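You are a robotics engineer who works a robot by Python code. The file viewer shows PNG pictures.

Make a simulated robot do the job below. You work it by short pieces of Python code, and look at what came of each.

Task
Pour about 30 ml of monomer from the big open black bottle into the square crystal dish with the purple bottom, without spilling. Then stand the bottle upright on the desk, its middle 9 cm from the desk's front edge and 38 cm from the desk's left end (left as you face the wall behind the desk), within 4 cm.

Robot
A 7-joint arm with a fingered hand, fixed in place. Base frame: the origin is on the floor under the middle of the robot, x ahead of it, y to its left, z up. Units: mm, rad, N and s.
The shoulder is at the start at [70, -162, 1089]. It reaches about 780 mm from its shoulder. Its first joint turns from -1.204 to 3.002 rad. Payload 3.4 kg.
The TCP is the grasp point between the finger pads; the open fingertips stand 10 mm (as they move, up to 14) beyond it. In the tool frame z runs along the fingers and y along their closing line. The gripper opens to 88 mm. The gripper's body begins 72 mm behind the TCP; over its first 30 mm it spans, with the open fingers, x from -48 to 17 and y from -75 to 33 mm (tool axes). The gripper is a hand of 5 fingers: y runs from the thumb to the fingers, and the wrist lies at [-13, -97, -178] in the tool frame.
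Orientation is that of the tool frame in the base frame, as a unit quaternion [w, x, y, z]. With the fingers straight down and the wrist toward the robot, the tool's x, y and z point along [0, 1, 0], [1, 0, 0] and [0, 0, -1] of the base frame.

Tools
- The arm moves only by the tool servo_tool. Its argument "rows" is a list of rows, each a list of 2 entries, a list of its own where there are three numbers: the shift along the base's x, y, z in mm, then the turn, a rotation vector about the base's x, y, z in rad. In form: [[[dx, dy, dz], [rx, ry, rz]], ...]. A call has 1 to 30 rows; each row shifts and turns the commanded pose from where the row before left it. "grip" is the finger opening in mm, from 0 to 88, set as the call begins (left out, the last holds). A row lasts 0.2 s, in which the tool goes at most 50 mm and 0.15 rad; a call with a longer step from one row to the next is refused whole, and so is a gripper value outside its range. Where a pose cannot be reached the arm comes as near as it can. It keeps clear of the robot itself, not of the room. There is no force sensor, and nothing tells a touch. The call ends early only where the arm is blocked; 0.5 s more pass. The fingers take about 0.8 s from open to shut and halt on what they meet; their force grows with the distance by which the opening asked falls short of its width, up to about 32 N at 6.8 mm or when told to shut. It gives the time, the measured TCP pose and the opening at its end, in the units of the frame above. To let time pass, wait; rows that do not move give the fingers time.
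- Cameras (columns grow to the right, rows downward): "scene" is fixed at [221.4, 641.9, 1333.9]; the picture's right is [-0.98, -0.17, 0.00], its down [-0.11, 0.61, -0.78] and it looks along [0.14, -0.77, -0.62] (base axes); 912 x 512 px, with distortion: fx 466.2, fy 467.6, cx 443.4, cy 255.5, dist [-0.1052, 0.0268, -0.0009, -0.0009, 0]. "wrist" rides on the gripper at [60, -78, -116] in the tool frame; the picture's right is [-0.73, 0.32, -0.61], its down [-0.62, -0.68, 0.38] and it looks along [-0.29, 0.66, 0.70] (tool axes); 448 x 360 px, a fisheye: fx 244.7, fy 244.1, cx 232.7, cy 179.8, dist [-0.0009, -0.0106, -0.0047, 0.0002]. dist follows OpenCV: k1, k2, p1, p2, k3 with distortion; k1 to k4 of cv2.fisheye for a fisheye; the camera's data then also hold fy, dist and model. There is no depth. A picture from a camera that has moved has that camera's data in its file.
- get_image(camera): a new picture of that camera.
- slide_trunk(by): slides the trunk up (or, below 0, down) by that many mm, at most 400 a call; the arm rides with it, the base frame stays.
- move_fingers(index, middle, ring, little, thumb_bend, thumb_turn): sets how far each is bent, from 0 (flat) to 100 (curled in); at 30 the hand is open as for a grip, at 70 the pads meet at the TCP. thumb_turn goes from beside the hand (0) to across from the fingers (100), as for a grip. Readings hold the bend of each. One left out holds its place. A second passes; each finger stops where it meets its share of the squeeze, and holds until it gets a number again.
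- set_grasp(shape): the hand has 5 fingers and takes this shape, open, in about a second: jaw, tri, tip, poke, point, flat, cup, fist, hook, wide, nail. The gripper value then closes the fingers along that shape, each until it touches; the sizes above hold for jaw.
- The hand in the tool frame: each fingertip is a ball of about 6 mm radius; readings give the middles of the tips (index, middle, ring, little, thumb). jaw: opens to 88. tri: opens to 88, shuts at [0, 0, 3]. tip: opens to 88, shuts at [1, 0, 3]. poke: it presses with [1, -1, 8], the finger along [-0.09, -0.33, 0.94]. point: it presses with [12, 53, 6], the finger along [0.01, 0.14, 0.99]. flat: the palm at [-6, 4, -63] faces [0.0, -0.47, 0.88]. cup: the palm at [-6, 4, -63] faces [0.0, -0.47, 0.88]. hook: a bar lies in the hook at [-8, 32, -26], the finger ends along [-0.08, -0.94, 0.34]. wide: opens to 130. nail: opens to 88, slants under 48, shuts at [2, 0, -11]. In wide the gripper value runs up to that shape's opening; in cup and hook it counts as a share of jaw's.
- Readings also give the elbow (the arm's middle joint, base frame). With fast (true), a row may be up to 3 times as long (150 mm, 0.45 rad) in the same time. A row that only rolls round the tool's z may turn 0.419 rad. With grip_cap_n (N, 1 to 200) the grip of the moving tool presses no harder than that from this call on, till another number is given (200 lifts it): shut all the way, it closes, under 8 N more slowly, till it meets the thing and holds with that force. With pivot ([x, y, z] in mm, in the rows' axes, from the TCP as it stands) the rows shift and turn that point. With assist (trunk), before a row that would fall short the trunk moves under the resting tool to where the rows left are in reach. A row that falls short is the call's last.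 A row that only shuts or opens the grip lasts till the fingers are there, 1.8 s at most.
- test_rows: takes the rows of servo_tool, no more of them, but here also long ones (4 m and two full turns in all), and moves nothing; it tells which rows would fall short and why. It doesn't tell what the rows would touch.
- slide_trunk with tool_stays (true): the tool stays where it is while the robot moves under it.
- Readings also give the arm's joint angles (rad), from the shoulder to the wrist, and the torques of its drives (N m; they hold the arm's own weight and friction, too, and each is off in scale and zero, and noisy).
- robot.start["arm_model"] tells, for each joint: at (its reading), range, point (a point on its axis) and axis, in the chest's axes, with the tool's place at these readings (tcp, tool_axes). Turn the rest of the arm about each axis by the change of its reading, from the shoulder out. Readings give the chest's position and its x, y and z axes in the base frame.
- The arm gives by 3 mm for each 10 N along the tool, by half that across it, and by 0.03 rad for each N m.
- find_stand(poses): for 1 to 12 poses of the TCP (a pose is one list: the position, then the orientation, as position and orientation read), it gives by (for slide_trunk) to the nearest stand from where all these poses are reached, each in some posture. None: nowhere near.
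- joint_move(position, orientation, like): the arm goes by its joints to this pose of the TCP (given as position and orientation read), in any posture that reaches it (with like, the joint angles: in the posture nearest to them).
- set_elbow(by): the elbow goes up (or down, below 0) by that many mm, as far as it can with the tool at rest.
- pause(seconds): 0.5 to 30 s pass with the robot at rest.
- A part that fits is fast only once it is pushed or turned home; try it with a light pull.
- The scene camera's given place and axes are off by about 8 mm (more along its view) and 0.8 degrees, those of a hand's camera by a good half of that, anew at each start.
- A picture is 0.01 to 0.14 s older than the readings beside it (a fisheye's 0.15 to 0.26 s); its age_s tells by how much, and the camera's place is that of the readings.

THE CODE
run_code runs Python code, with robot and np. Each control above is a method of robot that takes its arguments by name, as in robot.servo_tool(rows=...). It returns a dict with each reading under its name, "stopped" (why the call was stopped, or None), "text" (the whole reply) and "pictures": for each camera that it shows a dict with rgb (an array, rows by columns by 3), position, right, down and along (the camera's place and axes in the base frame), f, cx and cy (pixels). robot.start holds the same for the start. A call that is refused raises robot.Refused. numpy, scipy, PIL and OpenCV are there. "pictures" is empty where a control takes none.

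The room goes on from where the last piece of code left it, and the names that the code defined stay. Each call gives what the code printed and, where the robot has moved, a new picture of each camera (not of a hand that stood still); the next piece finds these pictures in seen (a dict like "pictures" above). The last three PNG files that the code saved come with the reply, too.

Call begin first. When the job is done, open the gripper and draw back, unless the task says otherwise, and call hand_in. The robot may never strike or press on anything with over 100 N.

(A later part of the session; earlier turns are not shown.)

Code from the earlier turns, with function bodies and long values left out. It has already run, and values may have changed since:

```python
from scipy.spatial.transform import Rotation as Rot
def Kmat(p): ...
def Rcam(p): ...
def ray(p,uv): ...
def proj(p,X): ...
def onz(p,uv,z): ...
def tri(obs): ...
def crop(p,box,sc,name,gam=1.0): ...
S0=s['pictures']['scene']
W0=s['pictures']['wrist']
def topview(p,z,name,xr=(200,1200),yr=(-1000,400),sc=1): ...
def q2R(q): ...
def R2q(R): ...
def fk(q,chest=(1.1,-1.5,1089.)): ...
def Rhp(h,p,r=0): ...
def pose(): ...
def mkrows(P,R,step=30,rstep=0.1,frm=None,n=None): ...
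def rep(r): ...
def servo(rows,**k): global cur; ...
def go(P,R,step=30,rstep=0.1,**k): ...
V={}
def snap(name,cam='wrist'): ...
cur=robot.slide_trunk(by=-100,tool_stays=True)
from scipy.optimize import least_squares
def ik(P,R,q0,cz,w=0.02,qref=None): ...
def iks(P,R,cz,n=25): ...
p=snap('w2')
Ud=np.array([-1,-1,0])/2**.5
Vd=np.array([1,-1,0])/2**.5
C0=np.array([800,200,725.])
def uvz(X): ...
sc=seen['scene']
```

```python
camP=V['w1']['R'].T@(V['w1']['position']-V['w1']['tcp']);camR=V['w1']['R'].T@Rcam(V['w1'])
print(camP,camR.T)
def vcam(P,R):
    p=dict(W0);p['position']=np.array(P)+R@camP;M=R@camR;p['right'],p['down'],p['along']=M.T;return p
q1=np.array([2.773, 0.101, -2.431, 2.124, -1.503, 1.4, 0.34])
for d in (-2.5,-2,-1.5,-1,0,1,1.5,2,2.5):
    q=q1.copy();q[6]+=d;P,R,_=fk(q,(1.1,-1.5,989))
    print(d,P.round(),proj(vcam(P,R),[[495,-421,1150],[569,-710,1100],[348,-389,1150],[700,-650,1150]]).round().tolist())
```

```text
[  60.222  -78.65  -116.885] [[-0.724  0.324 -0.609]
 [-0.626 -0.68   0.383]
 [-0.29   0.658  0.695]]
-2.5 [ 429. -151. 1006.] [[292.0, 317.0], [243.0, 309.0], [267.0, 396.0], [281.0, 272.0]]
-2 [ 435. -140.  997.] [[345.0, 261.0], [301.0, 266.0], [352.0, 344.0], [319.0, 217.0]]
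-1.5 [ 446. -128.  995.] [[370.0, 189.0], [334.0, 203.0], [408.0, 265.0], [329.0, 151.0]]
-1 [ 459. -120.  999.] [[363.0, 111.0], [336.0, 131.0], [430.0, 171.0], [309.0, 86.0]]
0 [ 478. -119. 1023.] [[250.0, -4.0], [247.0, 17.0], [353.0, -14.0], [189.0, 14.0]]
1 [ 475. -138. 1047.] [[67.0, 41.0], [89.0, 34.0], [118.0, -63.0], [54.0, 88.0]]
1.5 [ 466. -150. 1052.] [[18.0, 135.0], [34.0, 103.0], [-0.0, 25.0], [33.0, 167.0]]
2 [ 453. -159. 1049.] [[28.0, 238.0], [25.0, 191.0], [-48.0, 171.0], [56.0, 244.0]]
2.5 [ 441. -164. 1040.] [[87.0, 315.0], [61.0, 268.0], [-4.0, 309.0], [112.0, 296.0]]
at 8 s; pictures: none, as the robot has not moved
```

```python
go([480,-120,1020],Rhp(-5,35))
q=np.array(cur['joint angles']);q[6]-=1.2;P,R,_=fk(q,(1.1,-1.5,989))
go(P,R,rstep=0.13)
p=snap('w3');crop(p,(0,0,448,360),3,'a.png')
```

```text
t 10.8 stop None pos [480.2, -118.7, 1019.1] gap 87.8 q [2.751, 0.106, -2.417, 2.128, -1.525, 1.426, 0.358] elbow [209.2, -175.5, 1266.4] chest 989.6
  err [-0.2 -1.3  0.9] [ 0.447  0.316 -0.123]
t 13.2 stop None pos [455.4, -121.6, 996.0] gap 87.8 q [2.758, 0.103, -2.416, 2.119, -1.511, 1.424, -0.859] elbow [205.7, -173.4, 1267.7] chest 989.4
  err [-0.514 -0.315 -2.167] [-0.128 -0.382  0.177]
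at 13 s; pictures: scene, wrist, a.png
```

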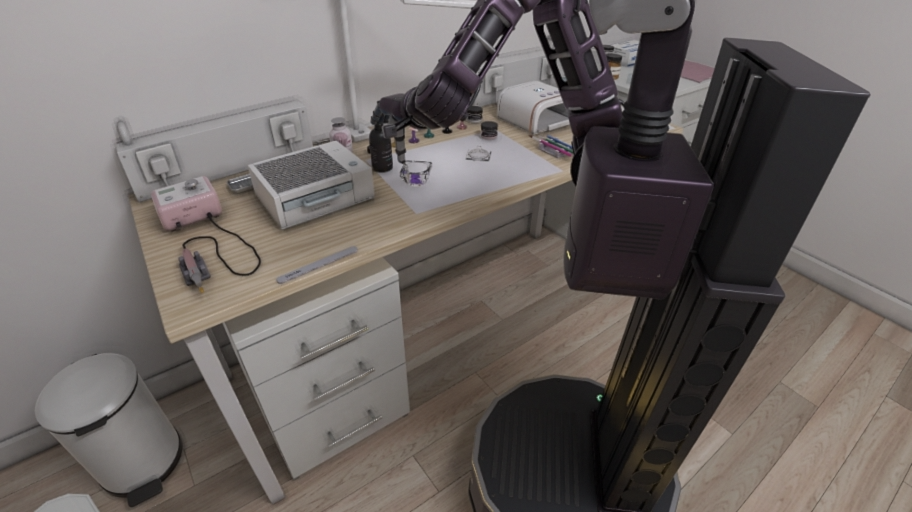

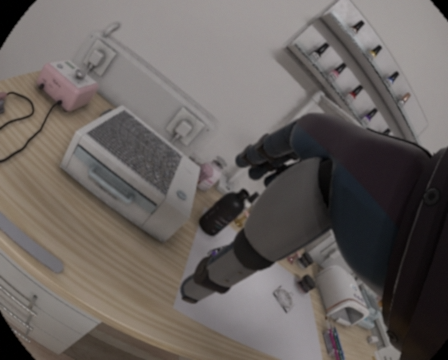

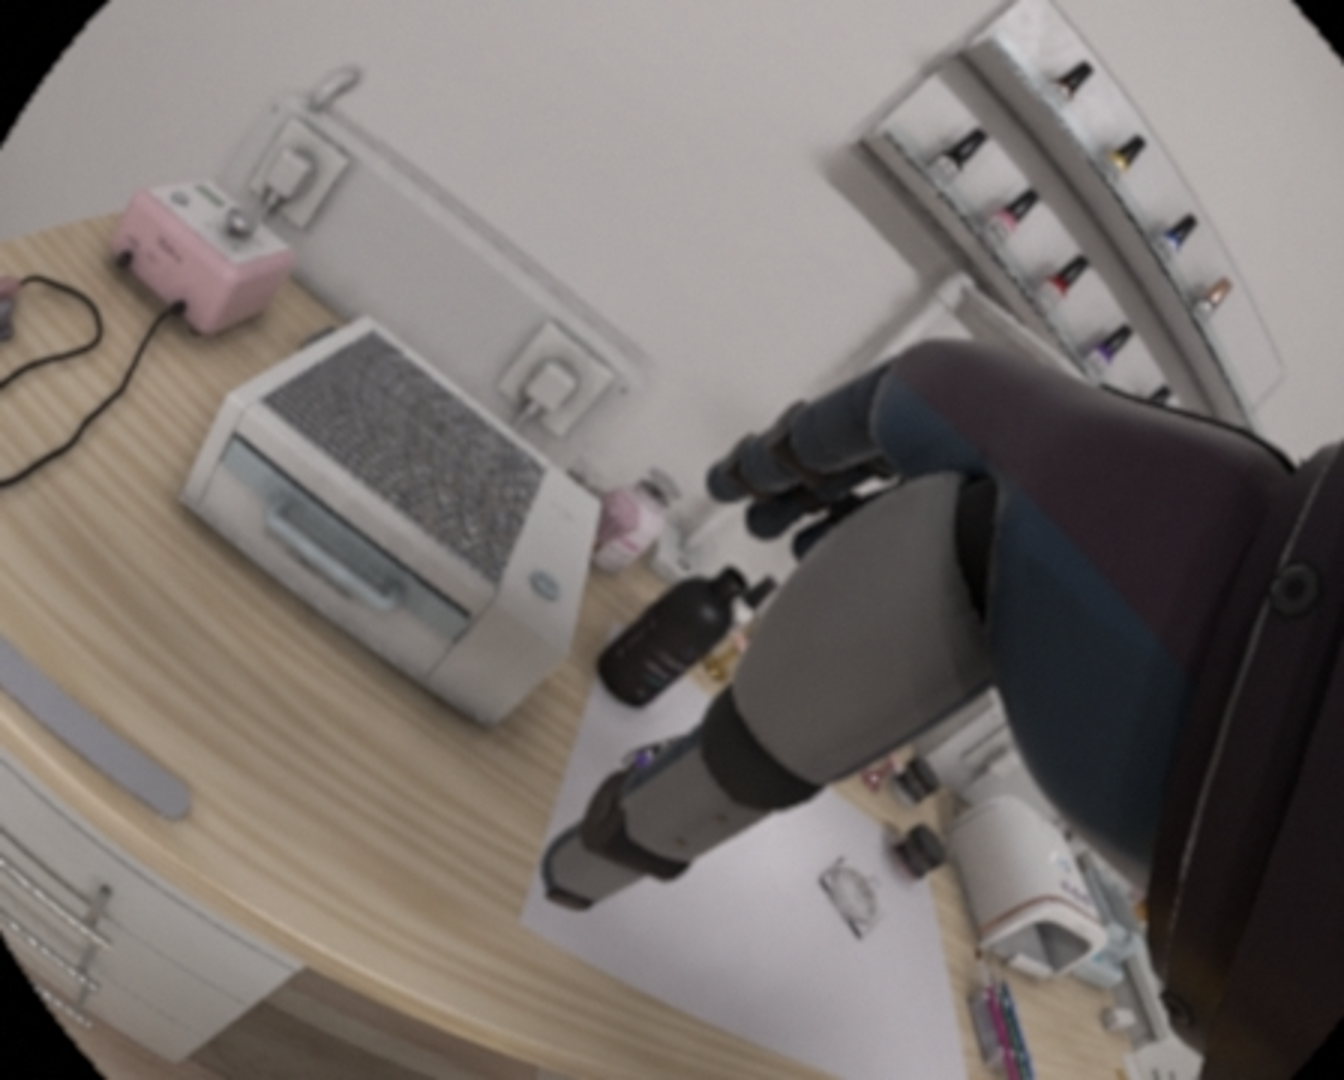

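```python
q=np.array(cur['joint angles']);q[6]+=0.6;P,R,_=fk(q,(1.1,-1.5,989))
go(P,R,rstep=0.13)
p=snap('w4');crop(p,(0,0,448,360),3,'a.png')
```

```text
t 15.3 stop None pos [467.9, -113.0, 1004.7] gap 87.8 q [2.772, 0.08, -2.431, 2.126, -1.503, 1.403, -0.248] elbow [201.9, -164.6, 1272.4] chest 989.5
  err [ 1.065 -1.638  2.085] [-0.025  0.307  0.025]
at 15 s; pictures: scene, wrist, a.png
```

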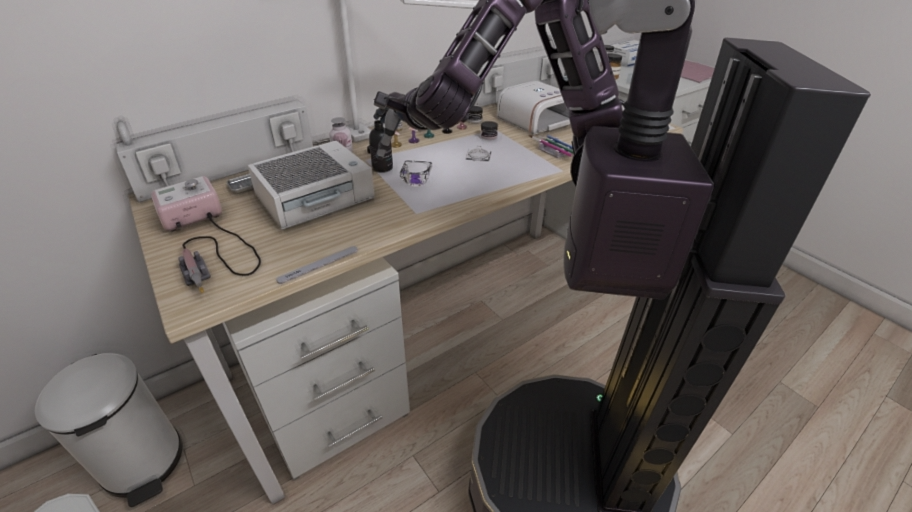

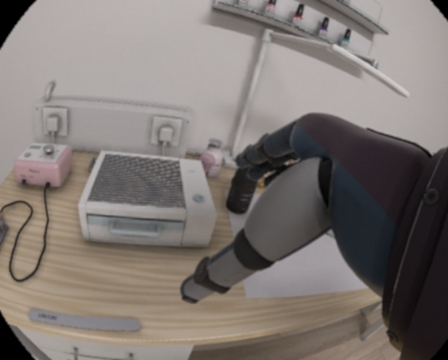

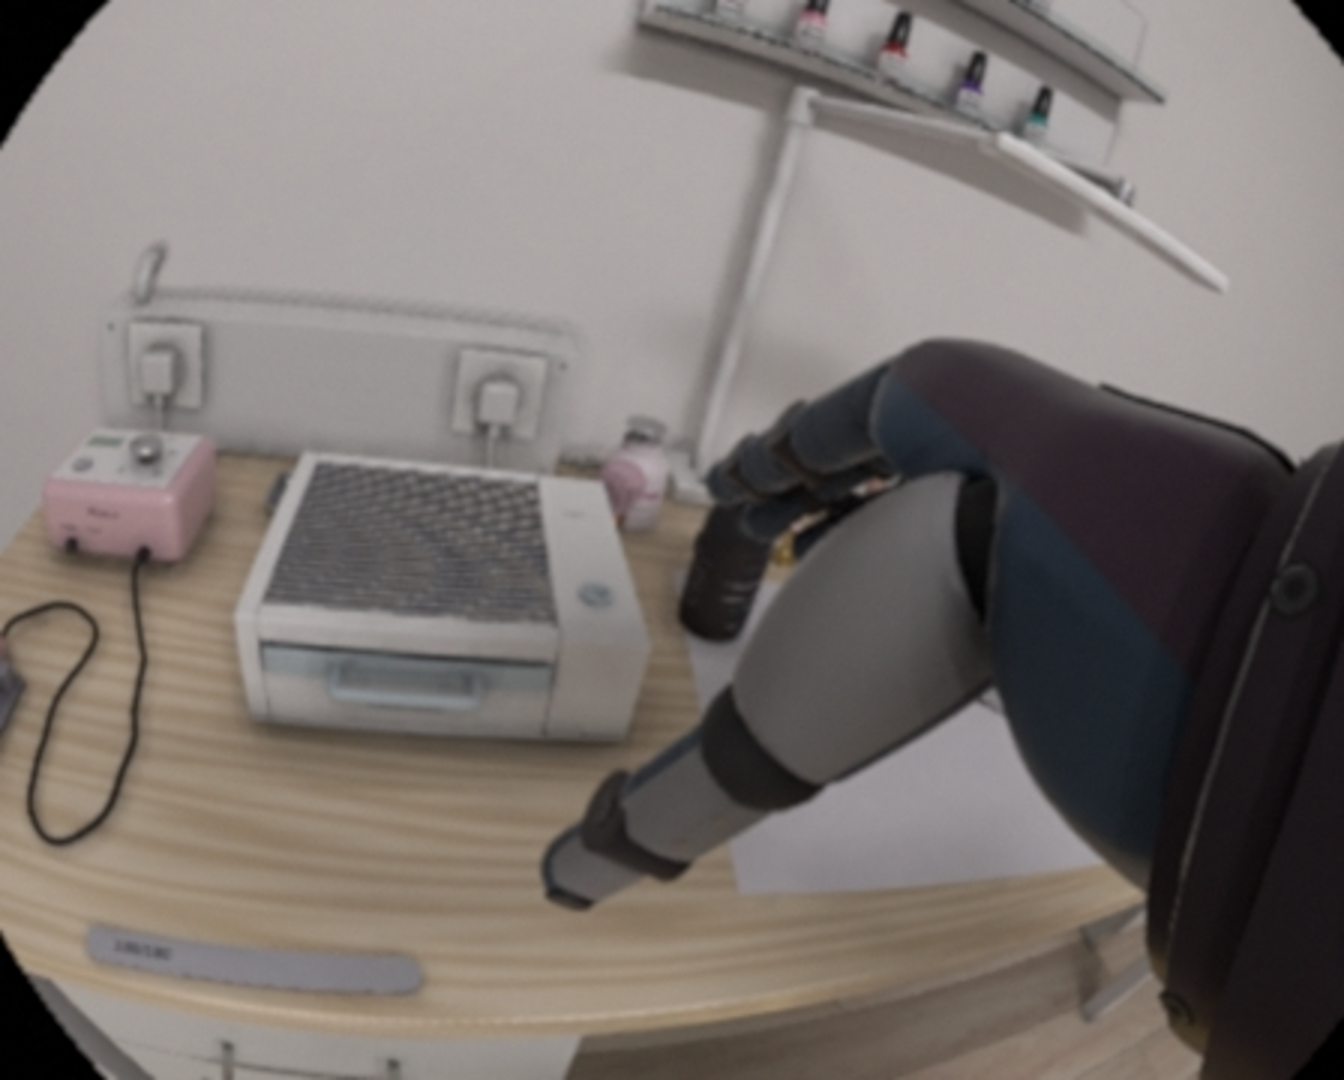

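```python
w0,w1,w2,w3,w4=[V['w%d'%i] for i in range(5)]
def P3(x,y): return ((x+.5)/3-.5,(y+.5)/3-.5)
print(tri([(w4,P3(1003,143)),(S0,(404,2))]))
for z in (1120,1130,1140): print(ray(w4,P3(1225,285)), onz(sc,(470,7),z))
o,d=ray(w4,P3(1225,285))
for L in (400,500,600,700): print(o+d*L,uvz(o+d*L),proj(sc,o+d*L))
print('paperFL',tri([(w4,P3(739,892)),(w3,P3(522,921)),(w1,P3(916,752))]))
print('paperFL+s',tri([(w4,P3(739,892)),(w3,P3(522,921)),(w1,P3(916,752)),(S0,(416,213.2))]))
print('file R',tri([(w4,P3(423,975)),(w3,P3(186,812)),(w1,P3(703,988)),(w0,P3(471,884))]))
print('button',tri([(w4,P3(596,595)),(w3,P3(543,584)),(w1,P3(649,571)),(w0,P3(852,923))]))
print('button+s',tri([(w4,P3(596,595)),(w3,P3(543,584)),(w1,P3(649,571)),(w0,P3(852,923)),(S0,(352.6,163.1))]))
```

```text
(array([ 489.486, -391.255, 1157.823]), array([2.778, 2.778]))
(array([ 430. ,   -3.1, 1102.6]), array([-0.172, -0.981,  0.088])) [ 370.212 -569.902 1120.   ]
(array([ 430. ,   -3.1, 1102.6]), array([-0.172, -0.981,  0.088])) [ 363.255 -513.25  1130.   ]
(array([ 430. ,   -3.1, 1102.6]), array([-0.172, -0.981,  0.088])) [ 356.298 -456.597 1140.   ]
[ 361.321 -395.584 1137.806] [731.334 110.949 412.806] [[463.81   13.441]]
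[ 344.151 -493.705 1146.608] [812.857 168.19  421.608] [[477.599   1.003]]
[ 326.982 -591.826 1155.41 ] [894.38  225.431 430.41 ] [[489.568  -9.745]]
[ 309.812 -689.947 1164.211] [975.903 282.672 439.211] [[500.048 -19.122]]
paperFL (array([ 446.677, -261.166,  756.876]), array([3.038, 3.52 , 1.337]))
paperFL+s (array([ 451.644, -299.826,  701.046]), array([ 0.154, 10.447,  4.095,  6.914]))
file R (array([ 545.181, -109.041,  734.034]), array([5.214, 4.328, 3.38 , 6.36 ]))
button (array([ 617.213, -329.028,  833.77 ]), array([2.922, 3.179, 7.024, 6.766]))
button+s (array([ 637.961, -367.963,  796.417]), array([ 8.214, 10.613,  4.885,  8.707, 13.888]))
at 15 s; pictures: none, as the robot has not moved
```

```python
cz=cur['chest position'][2]
qn=np.array(cur['joint angles'])
PA,RA=np.array([560,60,1050.]),Rhp(45,35)
rows=mkrows(PA,RA);print(robot.test_rows(rows=rows)['text'].split('\n')[0])
qa,e=ik(PA,RA,qn,cz);print(qa,e)
PB,RB=np.array([640,-20,1020.]),Rhp(35,0)
qb,e=ik(PB,RB,np.array([.6,0,0,1.8,-.4,-.9,1.6]),cz);print(qb,e)
for t in np.linspace(0,1,11):
    q=qa+(qb-qa)*t;P,R,pts=fk(q,(1.1,-1.5,cz));print(P.round(),'elbow',pts[3].round(),'wrist',pts[5].round())
```

```text
every row is in reach
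[ 2.562  0.153 -2.242  1.837 -1.914  0.913 -0.153] 1.983893991965789e-05
[ 0.743 -0.301 -0.153  1.862 -0.402 -1.071  1.653] 9.340363080611412e-06
[ 560.   60. 1050.] elbow [ 254. -186. 1239.] wrist [ 383.   20. 1142.]
[488. 175. 995.] elbow [ 293. -169. 1205.] wrist [ 365.   66. 1113.]
[396. 262. 989.] elbow [ 325. -153. 1166.] wrist [ 342.  100. 1097.]
[ 312.  314. 1033.] elbow [ 350. -138. 1122.] wrist [ 320.  121. 1095.]
[ 264.  328. 1112.] elbow [ 366. -125. 1075.] wrist [ 306.  129. 1102.]
[ 266.  305. 1198.] elbow [ 374. -112. 1025.] wrist [ 305.  125. 1114.]
[ 319.  255. 1264.] elbow [ 374. -101.  975.] wrist [ 318.  108. 1123.]
[ 407.  186. 1284.] elbow [365. -91. 926.] wrist [ 344.   81. 1123.]
[ 507.  111. 1248.] elbow [348. -82. 878.] wrist [ 379.   45. 1105.]
[ 593.   39. 1155.] elbow [323. -74. 833.] wrist [ 413.    3. 1067.]
[ 640.  -20. 1020.] elbow [290. -66. 793.] wrist [ 439.  -43. 1008.]
at 15 s; pictures: scene, wrist
```

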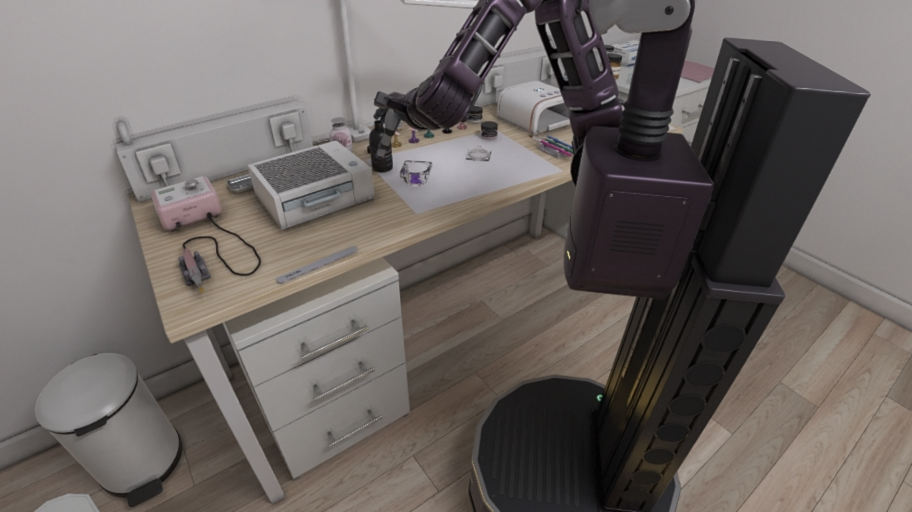

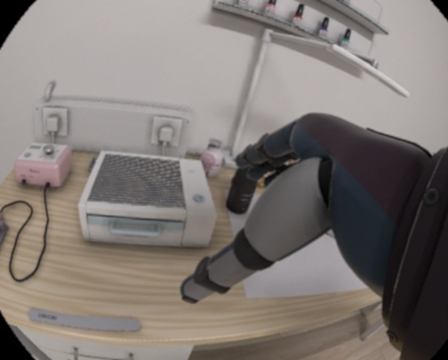

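```python
go(PA,RA,step=40,rstep=0.13)
qa=np.array(cur['joint angles'])
for t in (0.25,0.5,0.75,1.0):
    q=qa+(qb-qa)*t;P,R,pts=fk(q,(1.1,-1.5,cur['chest position'][2]))
    try:
        cur=robot.joint_move(position=P.tolist(),orientation=R2q(R),like=q.tolist());rep(cur);print('   want',q)
    except robot.Refused as e: print('refused',e);break
    if cur['stopped'] or np.abs(np.array(cur['joint angles'])-q).max()>0.6: break
```

```text
t 17.2 stop None pos [559.9, 59.1, 1051.7] gap 87.8 q [2.454, 0.232, -2.089, 1.838, -1.965, 1.063, -0.236] elbow [275.5, -213.3, 1218.7] chest 988.2
  err [ 0.1  0.9 -1.7] [ 0.204  0.047 -0.237]
t 18.5 stop None pos [364.2, 282.3, 1027.3] gap 87.9 q [2.019, 0.094, -1.597, 1.845, -1.59, 0.541, 0.243] elbow [349.4, -161.4, 1125.1] chest 988.6
   want [ 2.026  0.099 -1.605  1.844 -1.574  0.529  0.236]
t 20.2 stop None pos [288.8, 286.2, 1211.0] gap 87.9 q [2.103, 0.068, -1.616, 1.85, -1.368, -0.599, 1.272] elbow [336.0, -152.9, 1143.2] chest 988.8
   want [ 1.599 -0.034 -1.121  1.85  -1.183 -0.004  0.709]
refused it found no way there; nothing moved
at 20 s; pictures: scene, wrist
```

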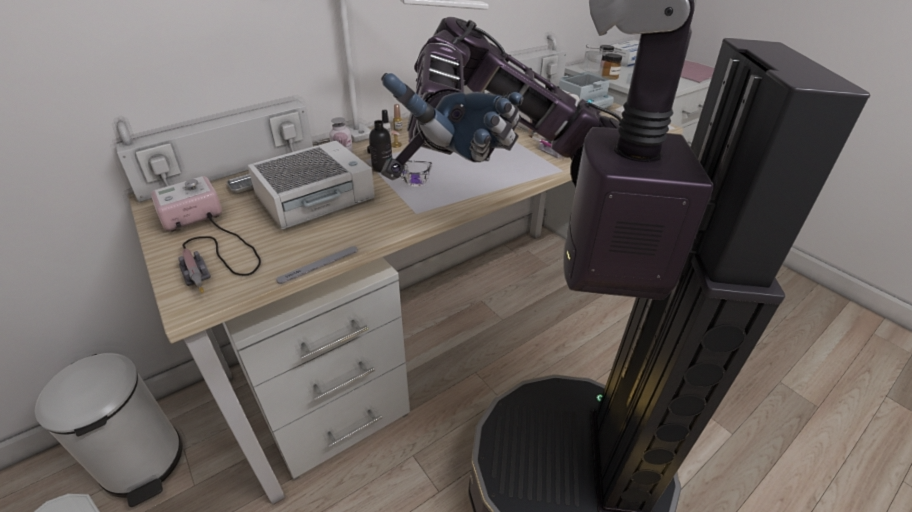

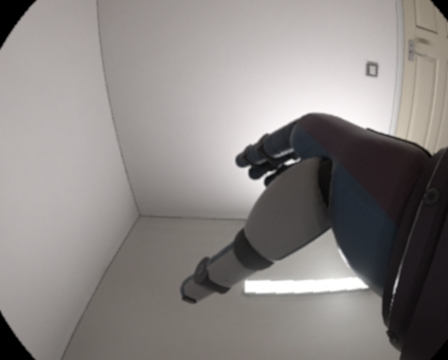

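```python
cur=robot.set_elbow(by=-250);rep(cur);print(cur['text'][:400])
```

```text
t 21.6 stop None pos [288.7, 286.5, 1211.1] gap 87.9 q [1.648, -0.028, -1.136, 1.836, -1.422, -0.033, 0.984] elbow [379.2, -127.9, 1015.8] chest 980.4
time: 21.6
position: [288.7, 286.5, 1211.1]
orientation: [0.803, -0.278, 0.307, 0.428]
finger_gap: 87.9
shape: jaw
bend: [30.0, 30.0, 30.0, 30.0, 30.0, 97.0]
fingertips: [[5.3, 49.0, 1.5], [-9.0, 50.3, 2.9], [-22.9, 48.5, 0.0], [-36.5, 48.0, -16.3], [0.8, -50.5, 0.7]]
joint angles: [1.648, -0.028, -1.136, 1.836, -1.422, -0.033, 0.984]
joint torques: [9.68, 0.75, 5.34, 0.23, 0.05, -0.66, 0.03]
elbo
at 22 s; pictures: scene, wrist
```

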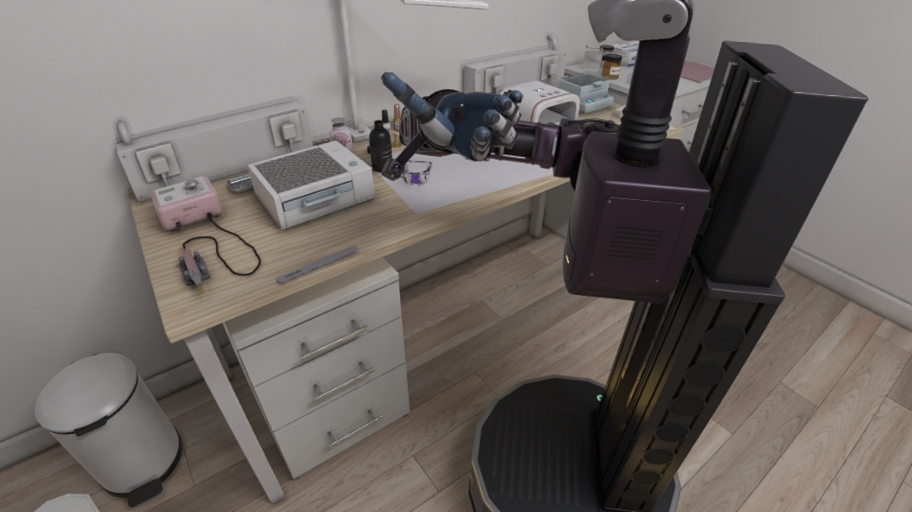

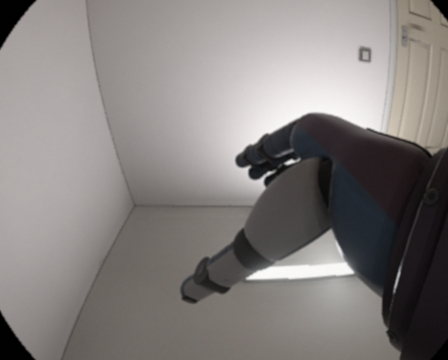

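```python
qa=np.array(cur['joint angles'])
for t in (0.4,0.7):
    q=qa+(qb-qa)*t;P,R,pts=fk(q,(1.1,-1.5,cur['chest position'][2]))
    rows=mkrows(P,R,40,0.13);tx=robot.test_rows(rows=rows)['text'].split('\n')[0];print(tx)
    if not tx.startswith('every'):break
    go(P,R,40,0.13)
    cur=robot.set_elbow(by=float(pts[3][2]-cur['elbow'][2]-10));rep(cur);print('  want',q)
```

```text
every row is in reach
t 24.6 stop None pos [413.4, 159.8, 1286.6] gap 87.9 q [1.215, -0.187, -0.689, 1.859, -0.99, -0.365, 1.157] elbow [360.3, -85.0, 903.5] chest 987.1
  err [-0.009  0.546  1.857] [ 0.035  0.352 -0.238]
t 25.1 stop None pos [413.4, 159.7, 1286.6] gap 87.9 q [1.215, -0.187, -0.689, 1.859, -0.99, -0.365, 1.159] elbow [360.3, -85.0, 903.5] chest 987.1
  want [ 1.286 -0.137 -0.743  1.846 -1.014 -0.448  1.252]
every row is in reach
t 27.2 stop None pos [558.0, 54.7, 1211.1] gap 87.9 q [1.189, 0.04, -0.723, 1.857, -0.71, -1.004, 1.803] elbow [364.4, -154.7, 892.4] chest 987.6
  err [-0.466 -0.787 -0.484] [ 0.03  -0.213 -0.072]
t 28.3 stop None pos [557.8, 54.2, 1210.7] gap 87.9 q [0.976, -0.311, -0.368, 1.861, -0.668, -0.695, 1.309] elbow [327.0, -57.4, 849.8] chest 985.4
  want [ 1.015 -0.219 -0.448  1.854 -0.708 -0.76   1.452]
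at 28 s; pictures: scene, wrist
```

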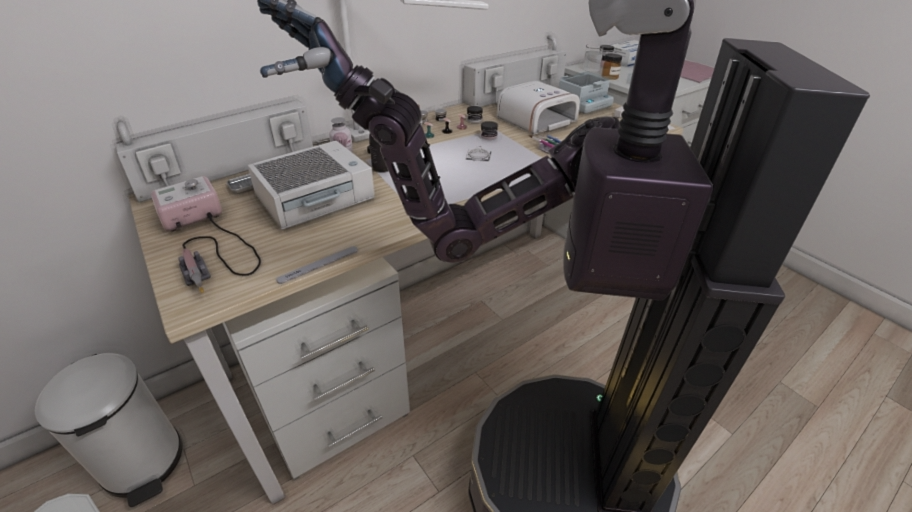

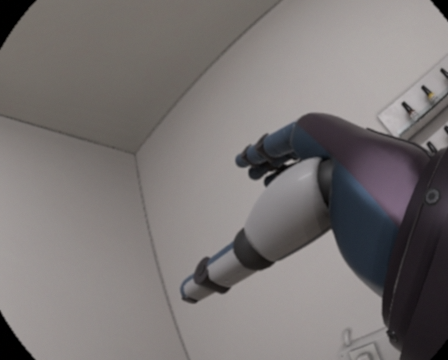

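```python
go([640,-20,1020],Rhp(35,0),40,0.13)
cur=robot.slide_trunk(by=170,tool_stays=True);rep(cur)
def viewpose(T,R,uv,dist):
    p=vcam([0,0,0],R);o,d=ray(p,uv);return np.array(T)-d*dist-o
def Rl(h,p,roll=0):
    # link heading h, link pitch p (down +), roll about link
    R=Rhp(37.07,0); a=R@np.array([0,.6028,.7979])
    return Rot.from_euler('z',h,degrees=True).as_matrix()@Rot.from_euler('y',p,degrees=True).as_matrix()@Rot.from_euler('x',roll,degrees=True).as_matrix()@R
def chk(P,R,cz=None,q0=None):
    cz=cz or cur['chest position'][2];q0=np.array(cur['joint angles']) if q0 is None else q0
    q,e=ik(np.array(P,float),R,q0,cz);pts=fk(q,(1.1,-1.5,cz))[2]
    print('P',np.round(P),'q',q.round(2),'e',round(e,3),'elbow',pts[3].round(),'wrist',pts[5].round(),'cam',vcam(P,R)['position'].round());return q
T=[530,-450,780]
for h,p_,r in ((-50,20,0),(-50,25,-30),(-70,20,-30),(-20,25,-30),(0,25,-30)):
    R=Rl(h,p_,r);P=viewpose(T,R,(160,160),300);chk(P,R)
```

```text
t 30.4 stop None pos [641.7, -21.0, 1020.6] gap 87.9 q [0.84, -0.01, -0.419, 1.864, -0.34, -1.211, 2.018] elbow [316.3, -146.7, 800.0] chest 985.7
  err [-1.7  1.  -0.6] [-0.358  0.057 -0.076]
t 33.6 stop None pos [639.2, -20.5, 1021.8] gap 87.9 q [0.468, 0.031, -0.457, 1.733, -0.627, -0.784, 2.293] elbow [233.7, -157.0, 895.1] chest 1158.9
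P [ 423. -320.  782.] q [-0.27  0.03  0.07  1.89 -1.02 -0.89  2.77] e 0.0 elbow [  15. -175.  854.] wrist [ 276. -191.  839.] cam [ 345. -239.  887.]
P [ 404. -340.  803.] q [-0.32  0.25  0.04  2.1  -0.71 -1.14  2.15] e 0.0 elbow [   3. -241.  867.] wrist [ 263. -223.  891.] cam [ 355. -246.  913.]
P [ 448. -303.  788.] q [-0.02  0.04 -0.12  1.74 -1.15 -1.41  2.4 ] e 0.0 elbow [  94. -170.  850.] wrist [ 354. -138.  860.] cam [ 432. -188.  889.]
P [ 366. -418.  803.] q [-0.76  0.75  0.31  1.95 -0.31 -0.41  2.29] e 0.0 elbow [ -61. -380.  981.] wrist [ 186. -387.  891.] cam [ 276. -361.  913.]
P [ 365. -476.  803.] q [-0.75  0.94  0.38  1.52 -0.52  0.26  2.54] e 0.0 elbow [ -28. -418. 1014.] wrist [ 185. -509.  891.] cam [ 261. -453.  913.]
at 34 s; pictures: scene, wrist
```

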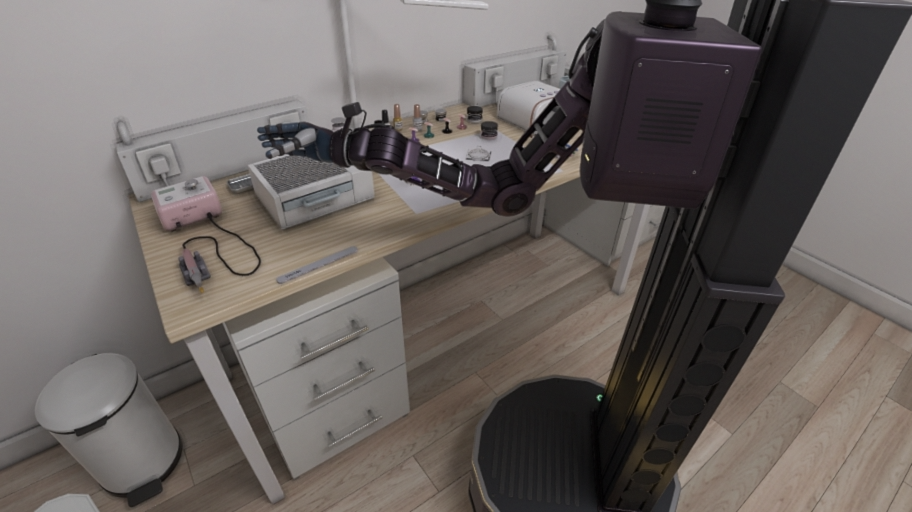

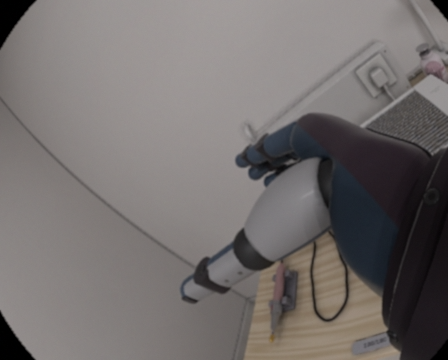

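```python
def safe_go(P,R,step=30,rstep=0.1,**k):
    rows=mkrows(P,R,step,rstep)
    tx=robot.test_rows(rows=rows if len(rows)<=30 else mkrows(P,R,n=30))['text'].split('\n')[0]
    if not tx.startswith('every'): print('NOT MOVED:',tx);return False
    go(P,R,step,rstep,**k);return True
R=Rl(-45,35,-30);P=viewpose(T,R,(150,150),330);chk(P,R)
P=np.array([450,-345,880.]);chk(P,R)
print(proj(vcam(P,R),[[590,-485,730],[590,-485,880],[482,-420,750]]))
if safe_go([560,-230,960],Rl(-25,20,-15)) and safe_go(P,R):
    p=snap('w5');crop(p,(0,0,448,360),3,'a.png')
```

```text
P [ 369. -338.  834.] q [-0.42  0.39  0.14  2.35 -0.33 -1.33  1.97] e 0.0 elbow [ -20. -283.  888.] wrist [ 232. -247.  953.] cam [ 327. -263.  961.]
P [ 450. -345.  880.] q [ 0.    0.12  0.28  2.23 -0.33 -1.41  1.5 ] e 0.0 elbow [  98. -208.  854.] wrist [ 313. -253.  998.] cam [ 408. -270. 1007.]
[[188.317 187.176]
 [163.494 103.99 ]
 [237.207 229.978]]
t 36.5 stop None pos [562.4, -228.8, 960.7] gap 87.9 q [0.25, 0.29, -0.161, 2.108, -0.361, -1.297, 1.918] elbow [171.2, -246.2, 874.8] chest 1158.4
  err [-2.4 -1.2 -0.7] [-0.027 -0.069 -0.077]
t 38.4 stop None pos [447.8, -345.5, 879.6] gap 87.9 q [0.002, 0.106, 0.295, 2.238, -0.337, -1.407, 1.485] elbow [96.7, -203.7, 849.8] chest 1157.3
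  err [2.2 0.5 0.4] [0.077 0.249 0.119]
at 38 s; pictures: scene, wrist, a.png
```

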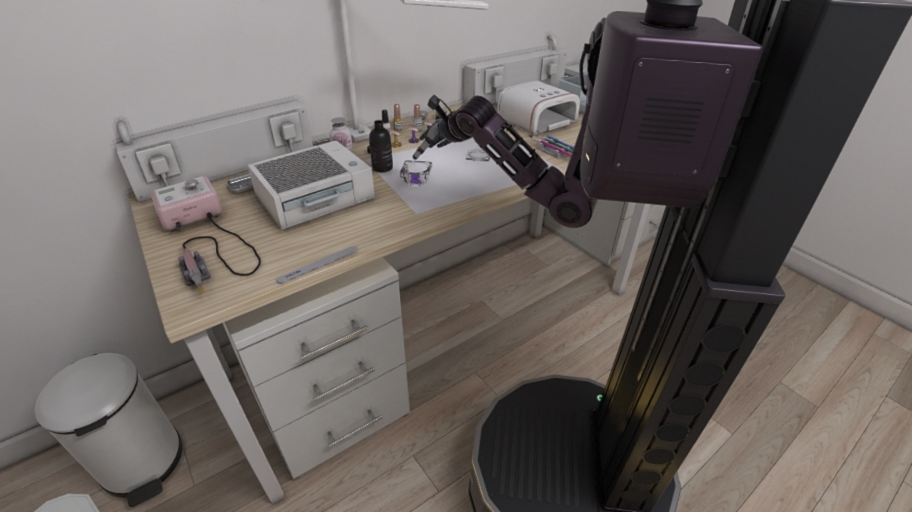

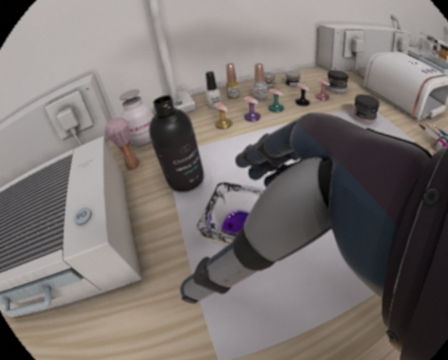

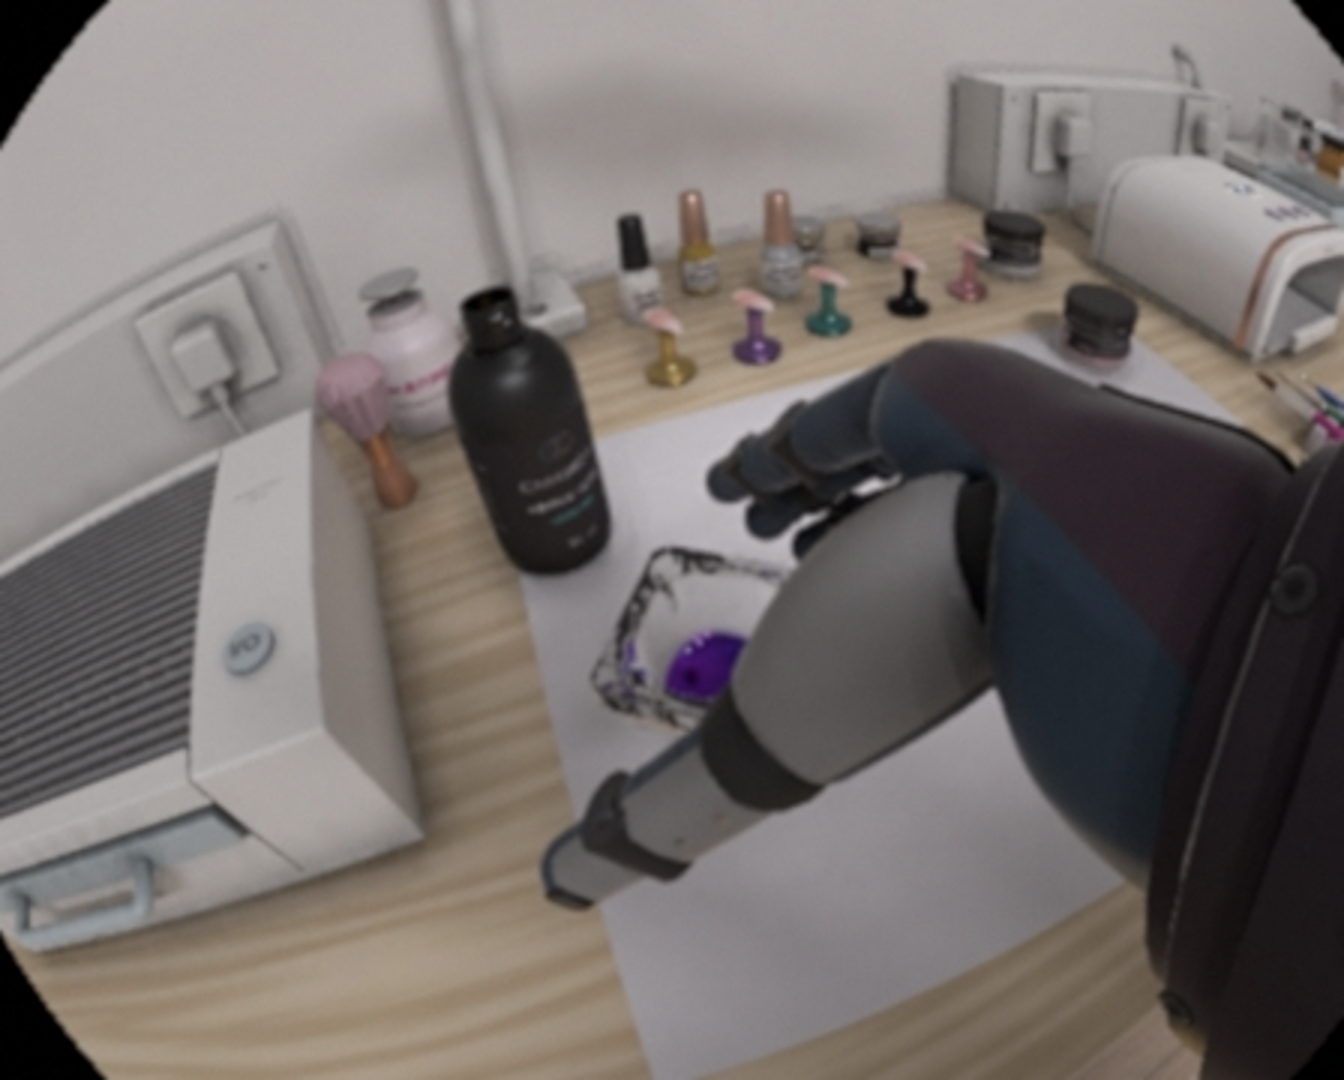

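```python
for nm,P,R in (('w6',[400,-410,870],Rl(-40,35,-30)),('w7',[400,-490,870],Rl(-10,35,-30)),('w8',[500,-480,940],Rl(-25,42,-10))):
    chk(P,R)
for nm,P,R in (('w6',[400,-410,870],Rl(-40,35,-30)),('w7',[400,-490,870],Rl(-10,35,-30))):
    if safe_go(P,R):
        p=snap(nm);crop(p,(0,0,448,360),3,nm+'.png')
```

```text
P [ 400 -410  870] q [-0.19  0.25  0.55  2.24  0.04 -1.27  1.4 ] e 0.0 elbow [  38. -254.  863.] wrist [ 255. -331.  988.] cam [ 351. -339.  997.]
P [ 400 -490  870] q [-0.09  0.46  0.9   1.77  0.89 -1.22  0.51] e 0.0 elbow [  64. -320.  891.] wrist [ 235. -494.  988.] cam [ 322. -452.  997.]
P [ 500 -480  940] q [ 0.22  0.61  0.53  1.78  0.45 -1.41  1.44] e 0.0 elbow [ 149. -351.  924.] wrist [ 347. -444. 1069.] cam [ 443. -450. 1079.]
t 39.6 stop None pos [402.1, -409.8, 871.2] gap 87.9 q [-0.183, 0.253, 0.541, 2.243, 0.031, -1.279, 1.389] elbow [39.3, -254.4, 863.3] chest 1157.3
  err [-2.1 -0.2 -1.2] [ 0.    -0.383 -0.021]
t 41.4 stop None pos [398.5, -489.8, 869.2] gap 87.9 q [-0.419, 0.719, 0.717, 1.773, 1.049, -0.857, 0.791] elbow [1.1, -377.6, 947.8] chest 1158.4
  err [ 1.5 -0.2  0.8] [-0.088  0.056 -0.153]
at 41 s; pictures: scene, wrist, w6.png, w7.png
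```

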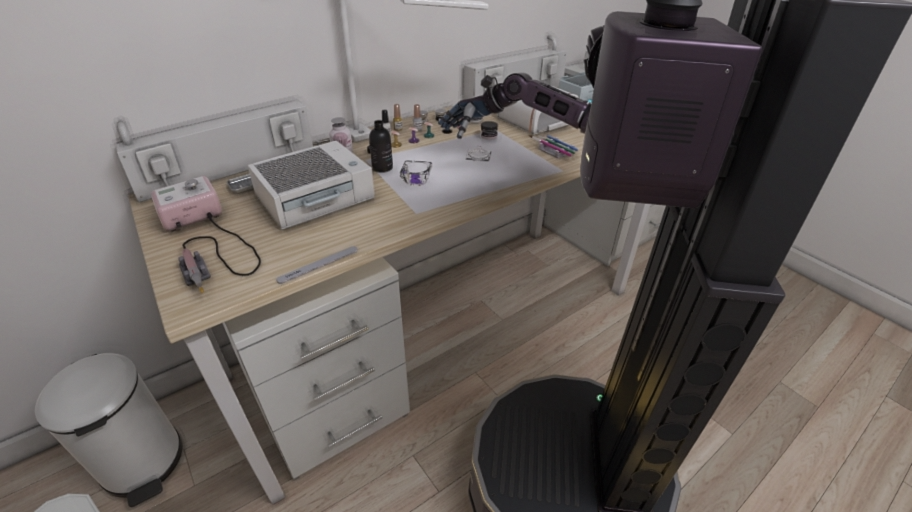

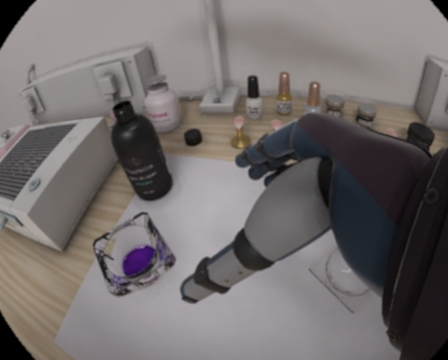

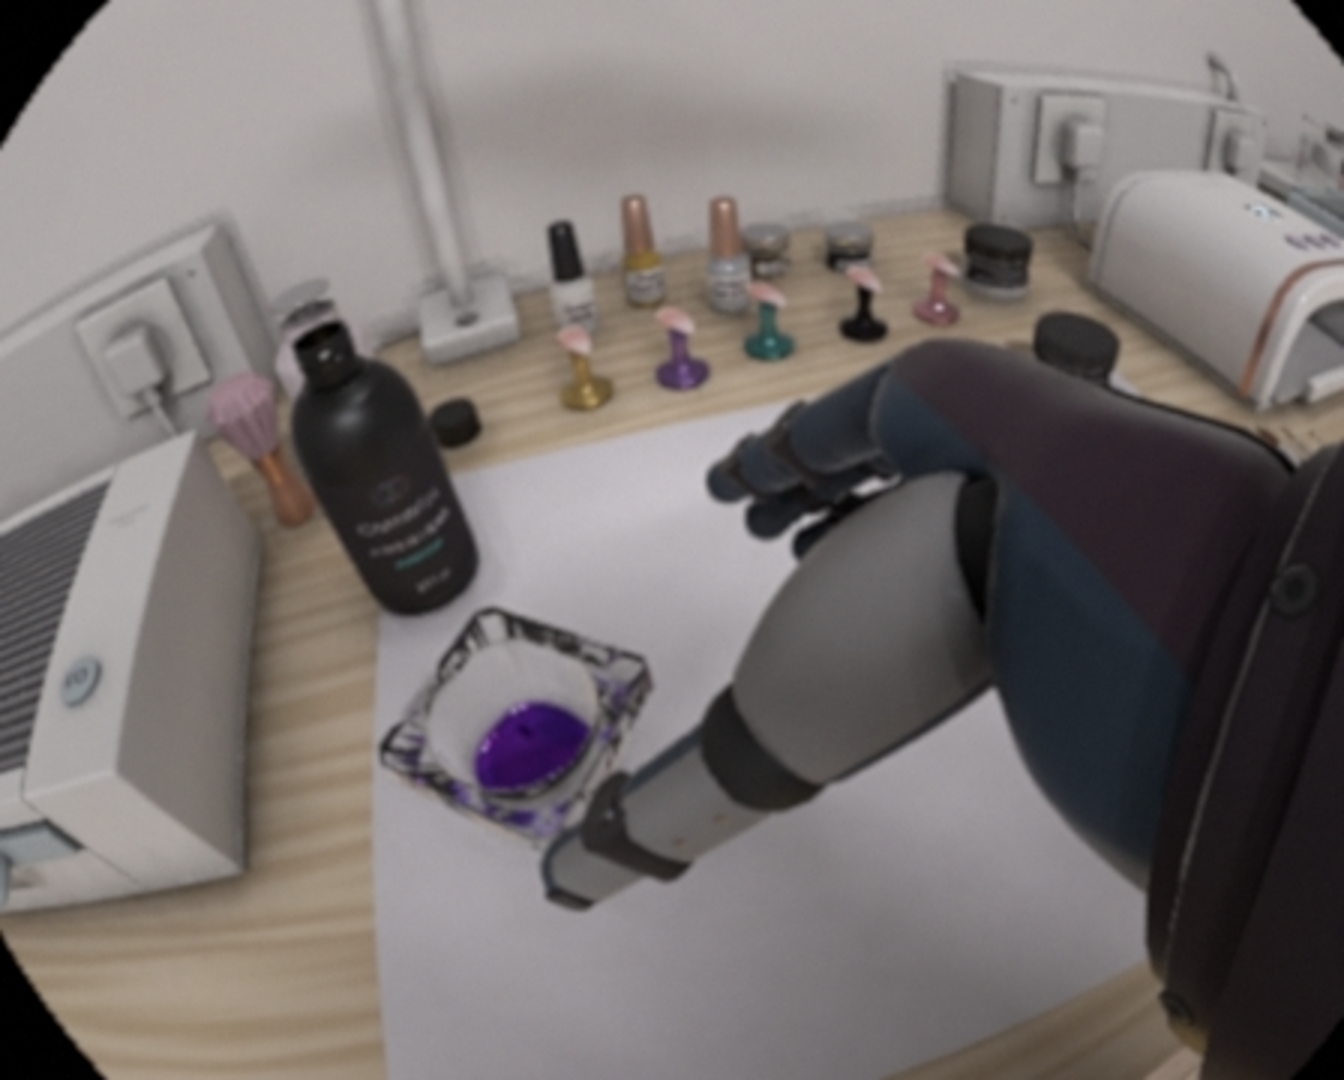

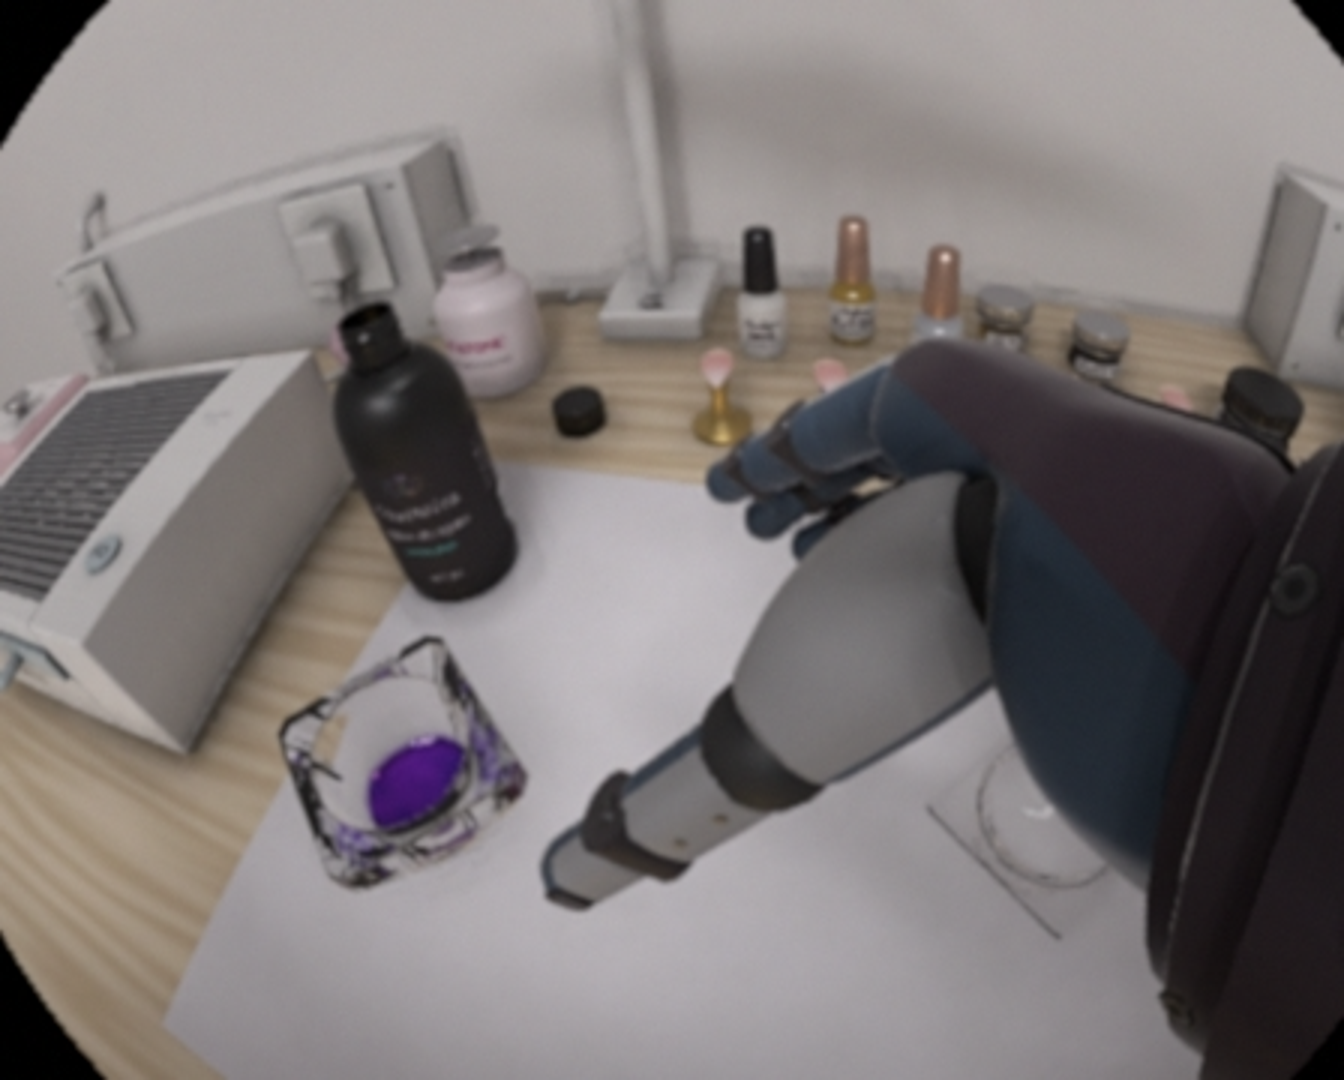

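```python
OB={ # picks in 3x enlarged wrist pictures
'button':dict(w0=(852,923),w1=(649,571),w3=(543,584),w4=(596,595),w5=(248,648),w6=(81,681),w7=(102,553)),
'paperFL':dict(w1=(916,752),w3=(522,921),w4=(739,892),w7=(164,1026)),
'fileR':dict(w0=(471,884),w1=(703,988),w3=(186,812),w4=(423,975)),
'blacktop':dict(w1=(740,315),w2=(1172,181),w5=(629,219),w6=(559,227),w7=(758,233),w0=(1074,1008)),
'goldtop1':dict(w1=(772,291),w2=(1197,148),w5=(692,195),w6=(634,201),w7=(853,222)),
'goldtop2':dict(w1=(832,284),w2=(1255,128),w5=(777,196),w6=(723,203),w7=(944,253)),
'mouth':dict(w0=(1018,1008),w1=(725,377),w2=(1182,234),w3=(735,575),w5=(487,300),w6=(321,336),w7=(366,318)),
'screw':dict(w1=(496,370),w2=(920,293),w3=(623,389),w4=(563,367),w5=(263,266),w6=(191,273),w7=(390,185)),
'collFRb':dict(w3=(490,725),w4=(627,741),w5=(423,836),w6=(244,872),w7=(188,753),w2=None),
'collBRt':dict(w1=(594,458),w3=(603,500),w4=(602,481),w5=(312,410),w6=(195,432),w7=(311,352)),
'cap':dict(w6=(453,414),w7=(578,404)),
'lampbtn':dict(w2=(1128,275),w5=(536,309),w6=(467,318),w7=(652,301)),
'collFLb':dict(w1=(437,853),w2=(897,868),w3=(183,499),w4=(252,721),w0=None),
'goldbase':dict(w5=(670,371),w6=(586,392),w7=(722,424)),
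}
OS={'button':(352.6,163.1),'paperFL':(416,213.2),'fileR':(357,249),'blacktop':(384.3,110),'goldtop1':(396.6,104.2),'goldtop2':(416.7,104.4),'mouth':(378.2,121.5),'screw':(302.5,111.3),'collFRb':(374,198.3),'collBRt':(336,141),'collFLb':(282,229),'goldbase':(396.2,144.2)}
def adj(p,cal,dv=None):
    q=dict(p);R=p['R'];pos=np.array(p['position'],float)+R@cal[:3];M=R@Rot.from_rotvec(cal[3:6]).as_matrix()@R.T@Rcam(p)
    if dv is not None:
        D=Rot.from_rotvec(dv[3:]).as_matrix();pos=p['tcp']+dv[:3]+D@(pos-p['tcp']);M=D@M
    q['position']=pos;q['right'],q['down'],q['along']=M.T;return q
def adjs(p,c):
    q=dict(p);q['position']=p['position']+c[:3];M=Rot.from_rotvec(c[3:]).as_matrix()@Rcam(p);q['right'],q['down'],q['along']=M.T;return q
def BA(OB,OS,verbose=True):
    names=list(OB);vs=sorted({v for o in OB.values() for v in o if o[v]})
    X0=[tri([(V[v],P3(*uv)) for v,uv in OB[n].items() if uv])[0] for n in names]
    x0=np.r_[np.zeros(12+6*len(vs)),np.ravel(X0)]
    def f(x,det=False):
        cal=x[:6];sc_=x[6:12];dv=x[12:12+6*len(vs)].reshape(-1,6);X=x[12+6*len(vs):].reshape(-1,3)
        cams={v:adj(V[v],cal,dv[i]) for i,v in enumerate(vs)};sca=adjs(S0,sc_);r=[];lab=[]
        for v in vs:
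            ii=[i for i,n in enumerate(names) if OB[n].get(v)]
            e=proj(cams[v],X[ii])-np.array([P3(*OB[names[i]][v]) for i in ii]);r+=list(e.ravel()/0.5);lab+=[(v,names[i],ee) for i,ee in zip(ii,e)]
        ii=[i for i,n in enumerate(names) if n in OS]
        e=proj(sca,X[ii])-np.array([OS[names[i]] for i in ii]);r+=list(e.ravel()/0.6);lab+=[('s',names[i],ee) for i,ee in zip(ii,e)]
        if det: return cams,sca,dict(zip(names,X)),lab,cal,sc_,dv
        return np.r_[r,cal[:3]/3,cal[3:]/0.007,sc_[:3]/7,sc_[3:]/0.012,(dv[:,:3]/0.8).ravel(),(dv[:,3:]/0.004).ravel()]
    r=least_squares(f,x0,loss='soft_l1',f_scale=2.0,x_scale='jac')
    out=f(r.x,True)
    if verbose:
        print('cal',out[4],'scene',out[5]);print(np.c_[out[6][:,:3],np.degrees(out[6][:,3:])])
        for n,X in out[2].items():print(n,X.round(1))
        print([(a,b,c.round(1).tolist()) for a,b,c in out[3] if np.linalg.norm(c)>1.2])
    return out
cams,SC,XP,lab,cal,scal,dvs=BA(OB,OS)
```

```text
cal [-4.049 -4.608 -0.204 -0.004 -0.005  0.003] scene [-0.825  0.959  5.821 -0.018 -0.008 -0.008]
[[-0.334 -0.247 -0.24   0.156  0.109 -0.042]
 [-0.362  0.211  0.126 -0.386  0.593  0.824]
 [ 0.185 -0.16  -0.032  0.149  0.244 -0.084]
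 [ 0.629  0.     0.006  1.008 -1.125 -1.337]
 [-0.62  -0.146  0.118 -0.143  0.162 -0.061]
 [ 0.578  1.013  1.242 -0.253 -0.388  0.645]
 [-0.125 -0.135 -0.108 -0.204 -0.03  -0.036]
 [ 0.081 -0.407 -1.13  -0.094  0.121 -0.336]]
button [ 607.1 -323.8  838.3]
paperFL [ 439.7 -259.8  752.8]
fileR [ 534.1 -103.2  752.9]
blacktop [ 631.6 -699.7  832. ]
goldtop1 [ 605.6 -751.9  832.9]
goldtop2 [ 542.7 -759.   832.2]
mouth [ 582.7 -475.7  885.8]
screw [ 824.4 -542.9  877.5]
collFRb [ 557.  -310.7  755.8]
collBRt [ 696.3 -451.2  836.8]
cap [ 638.6 -573.2  767. ]
lampbtn [ 702.1 -664.9  774.6]
collFLb [ 723.3 -142.8  756.3]
goldbase [ 583.  -630.9  753.8]
[('w4', 'fileR', [-0.0, 1.4]), ('w4', 'collFRb', [-1.3, -0.5])]
at 41 s; pictures: none, as the robot has not moved
```

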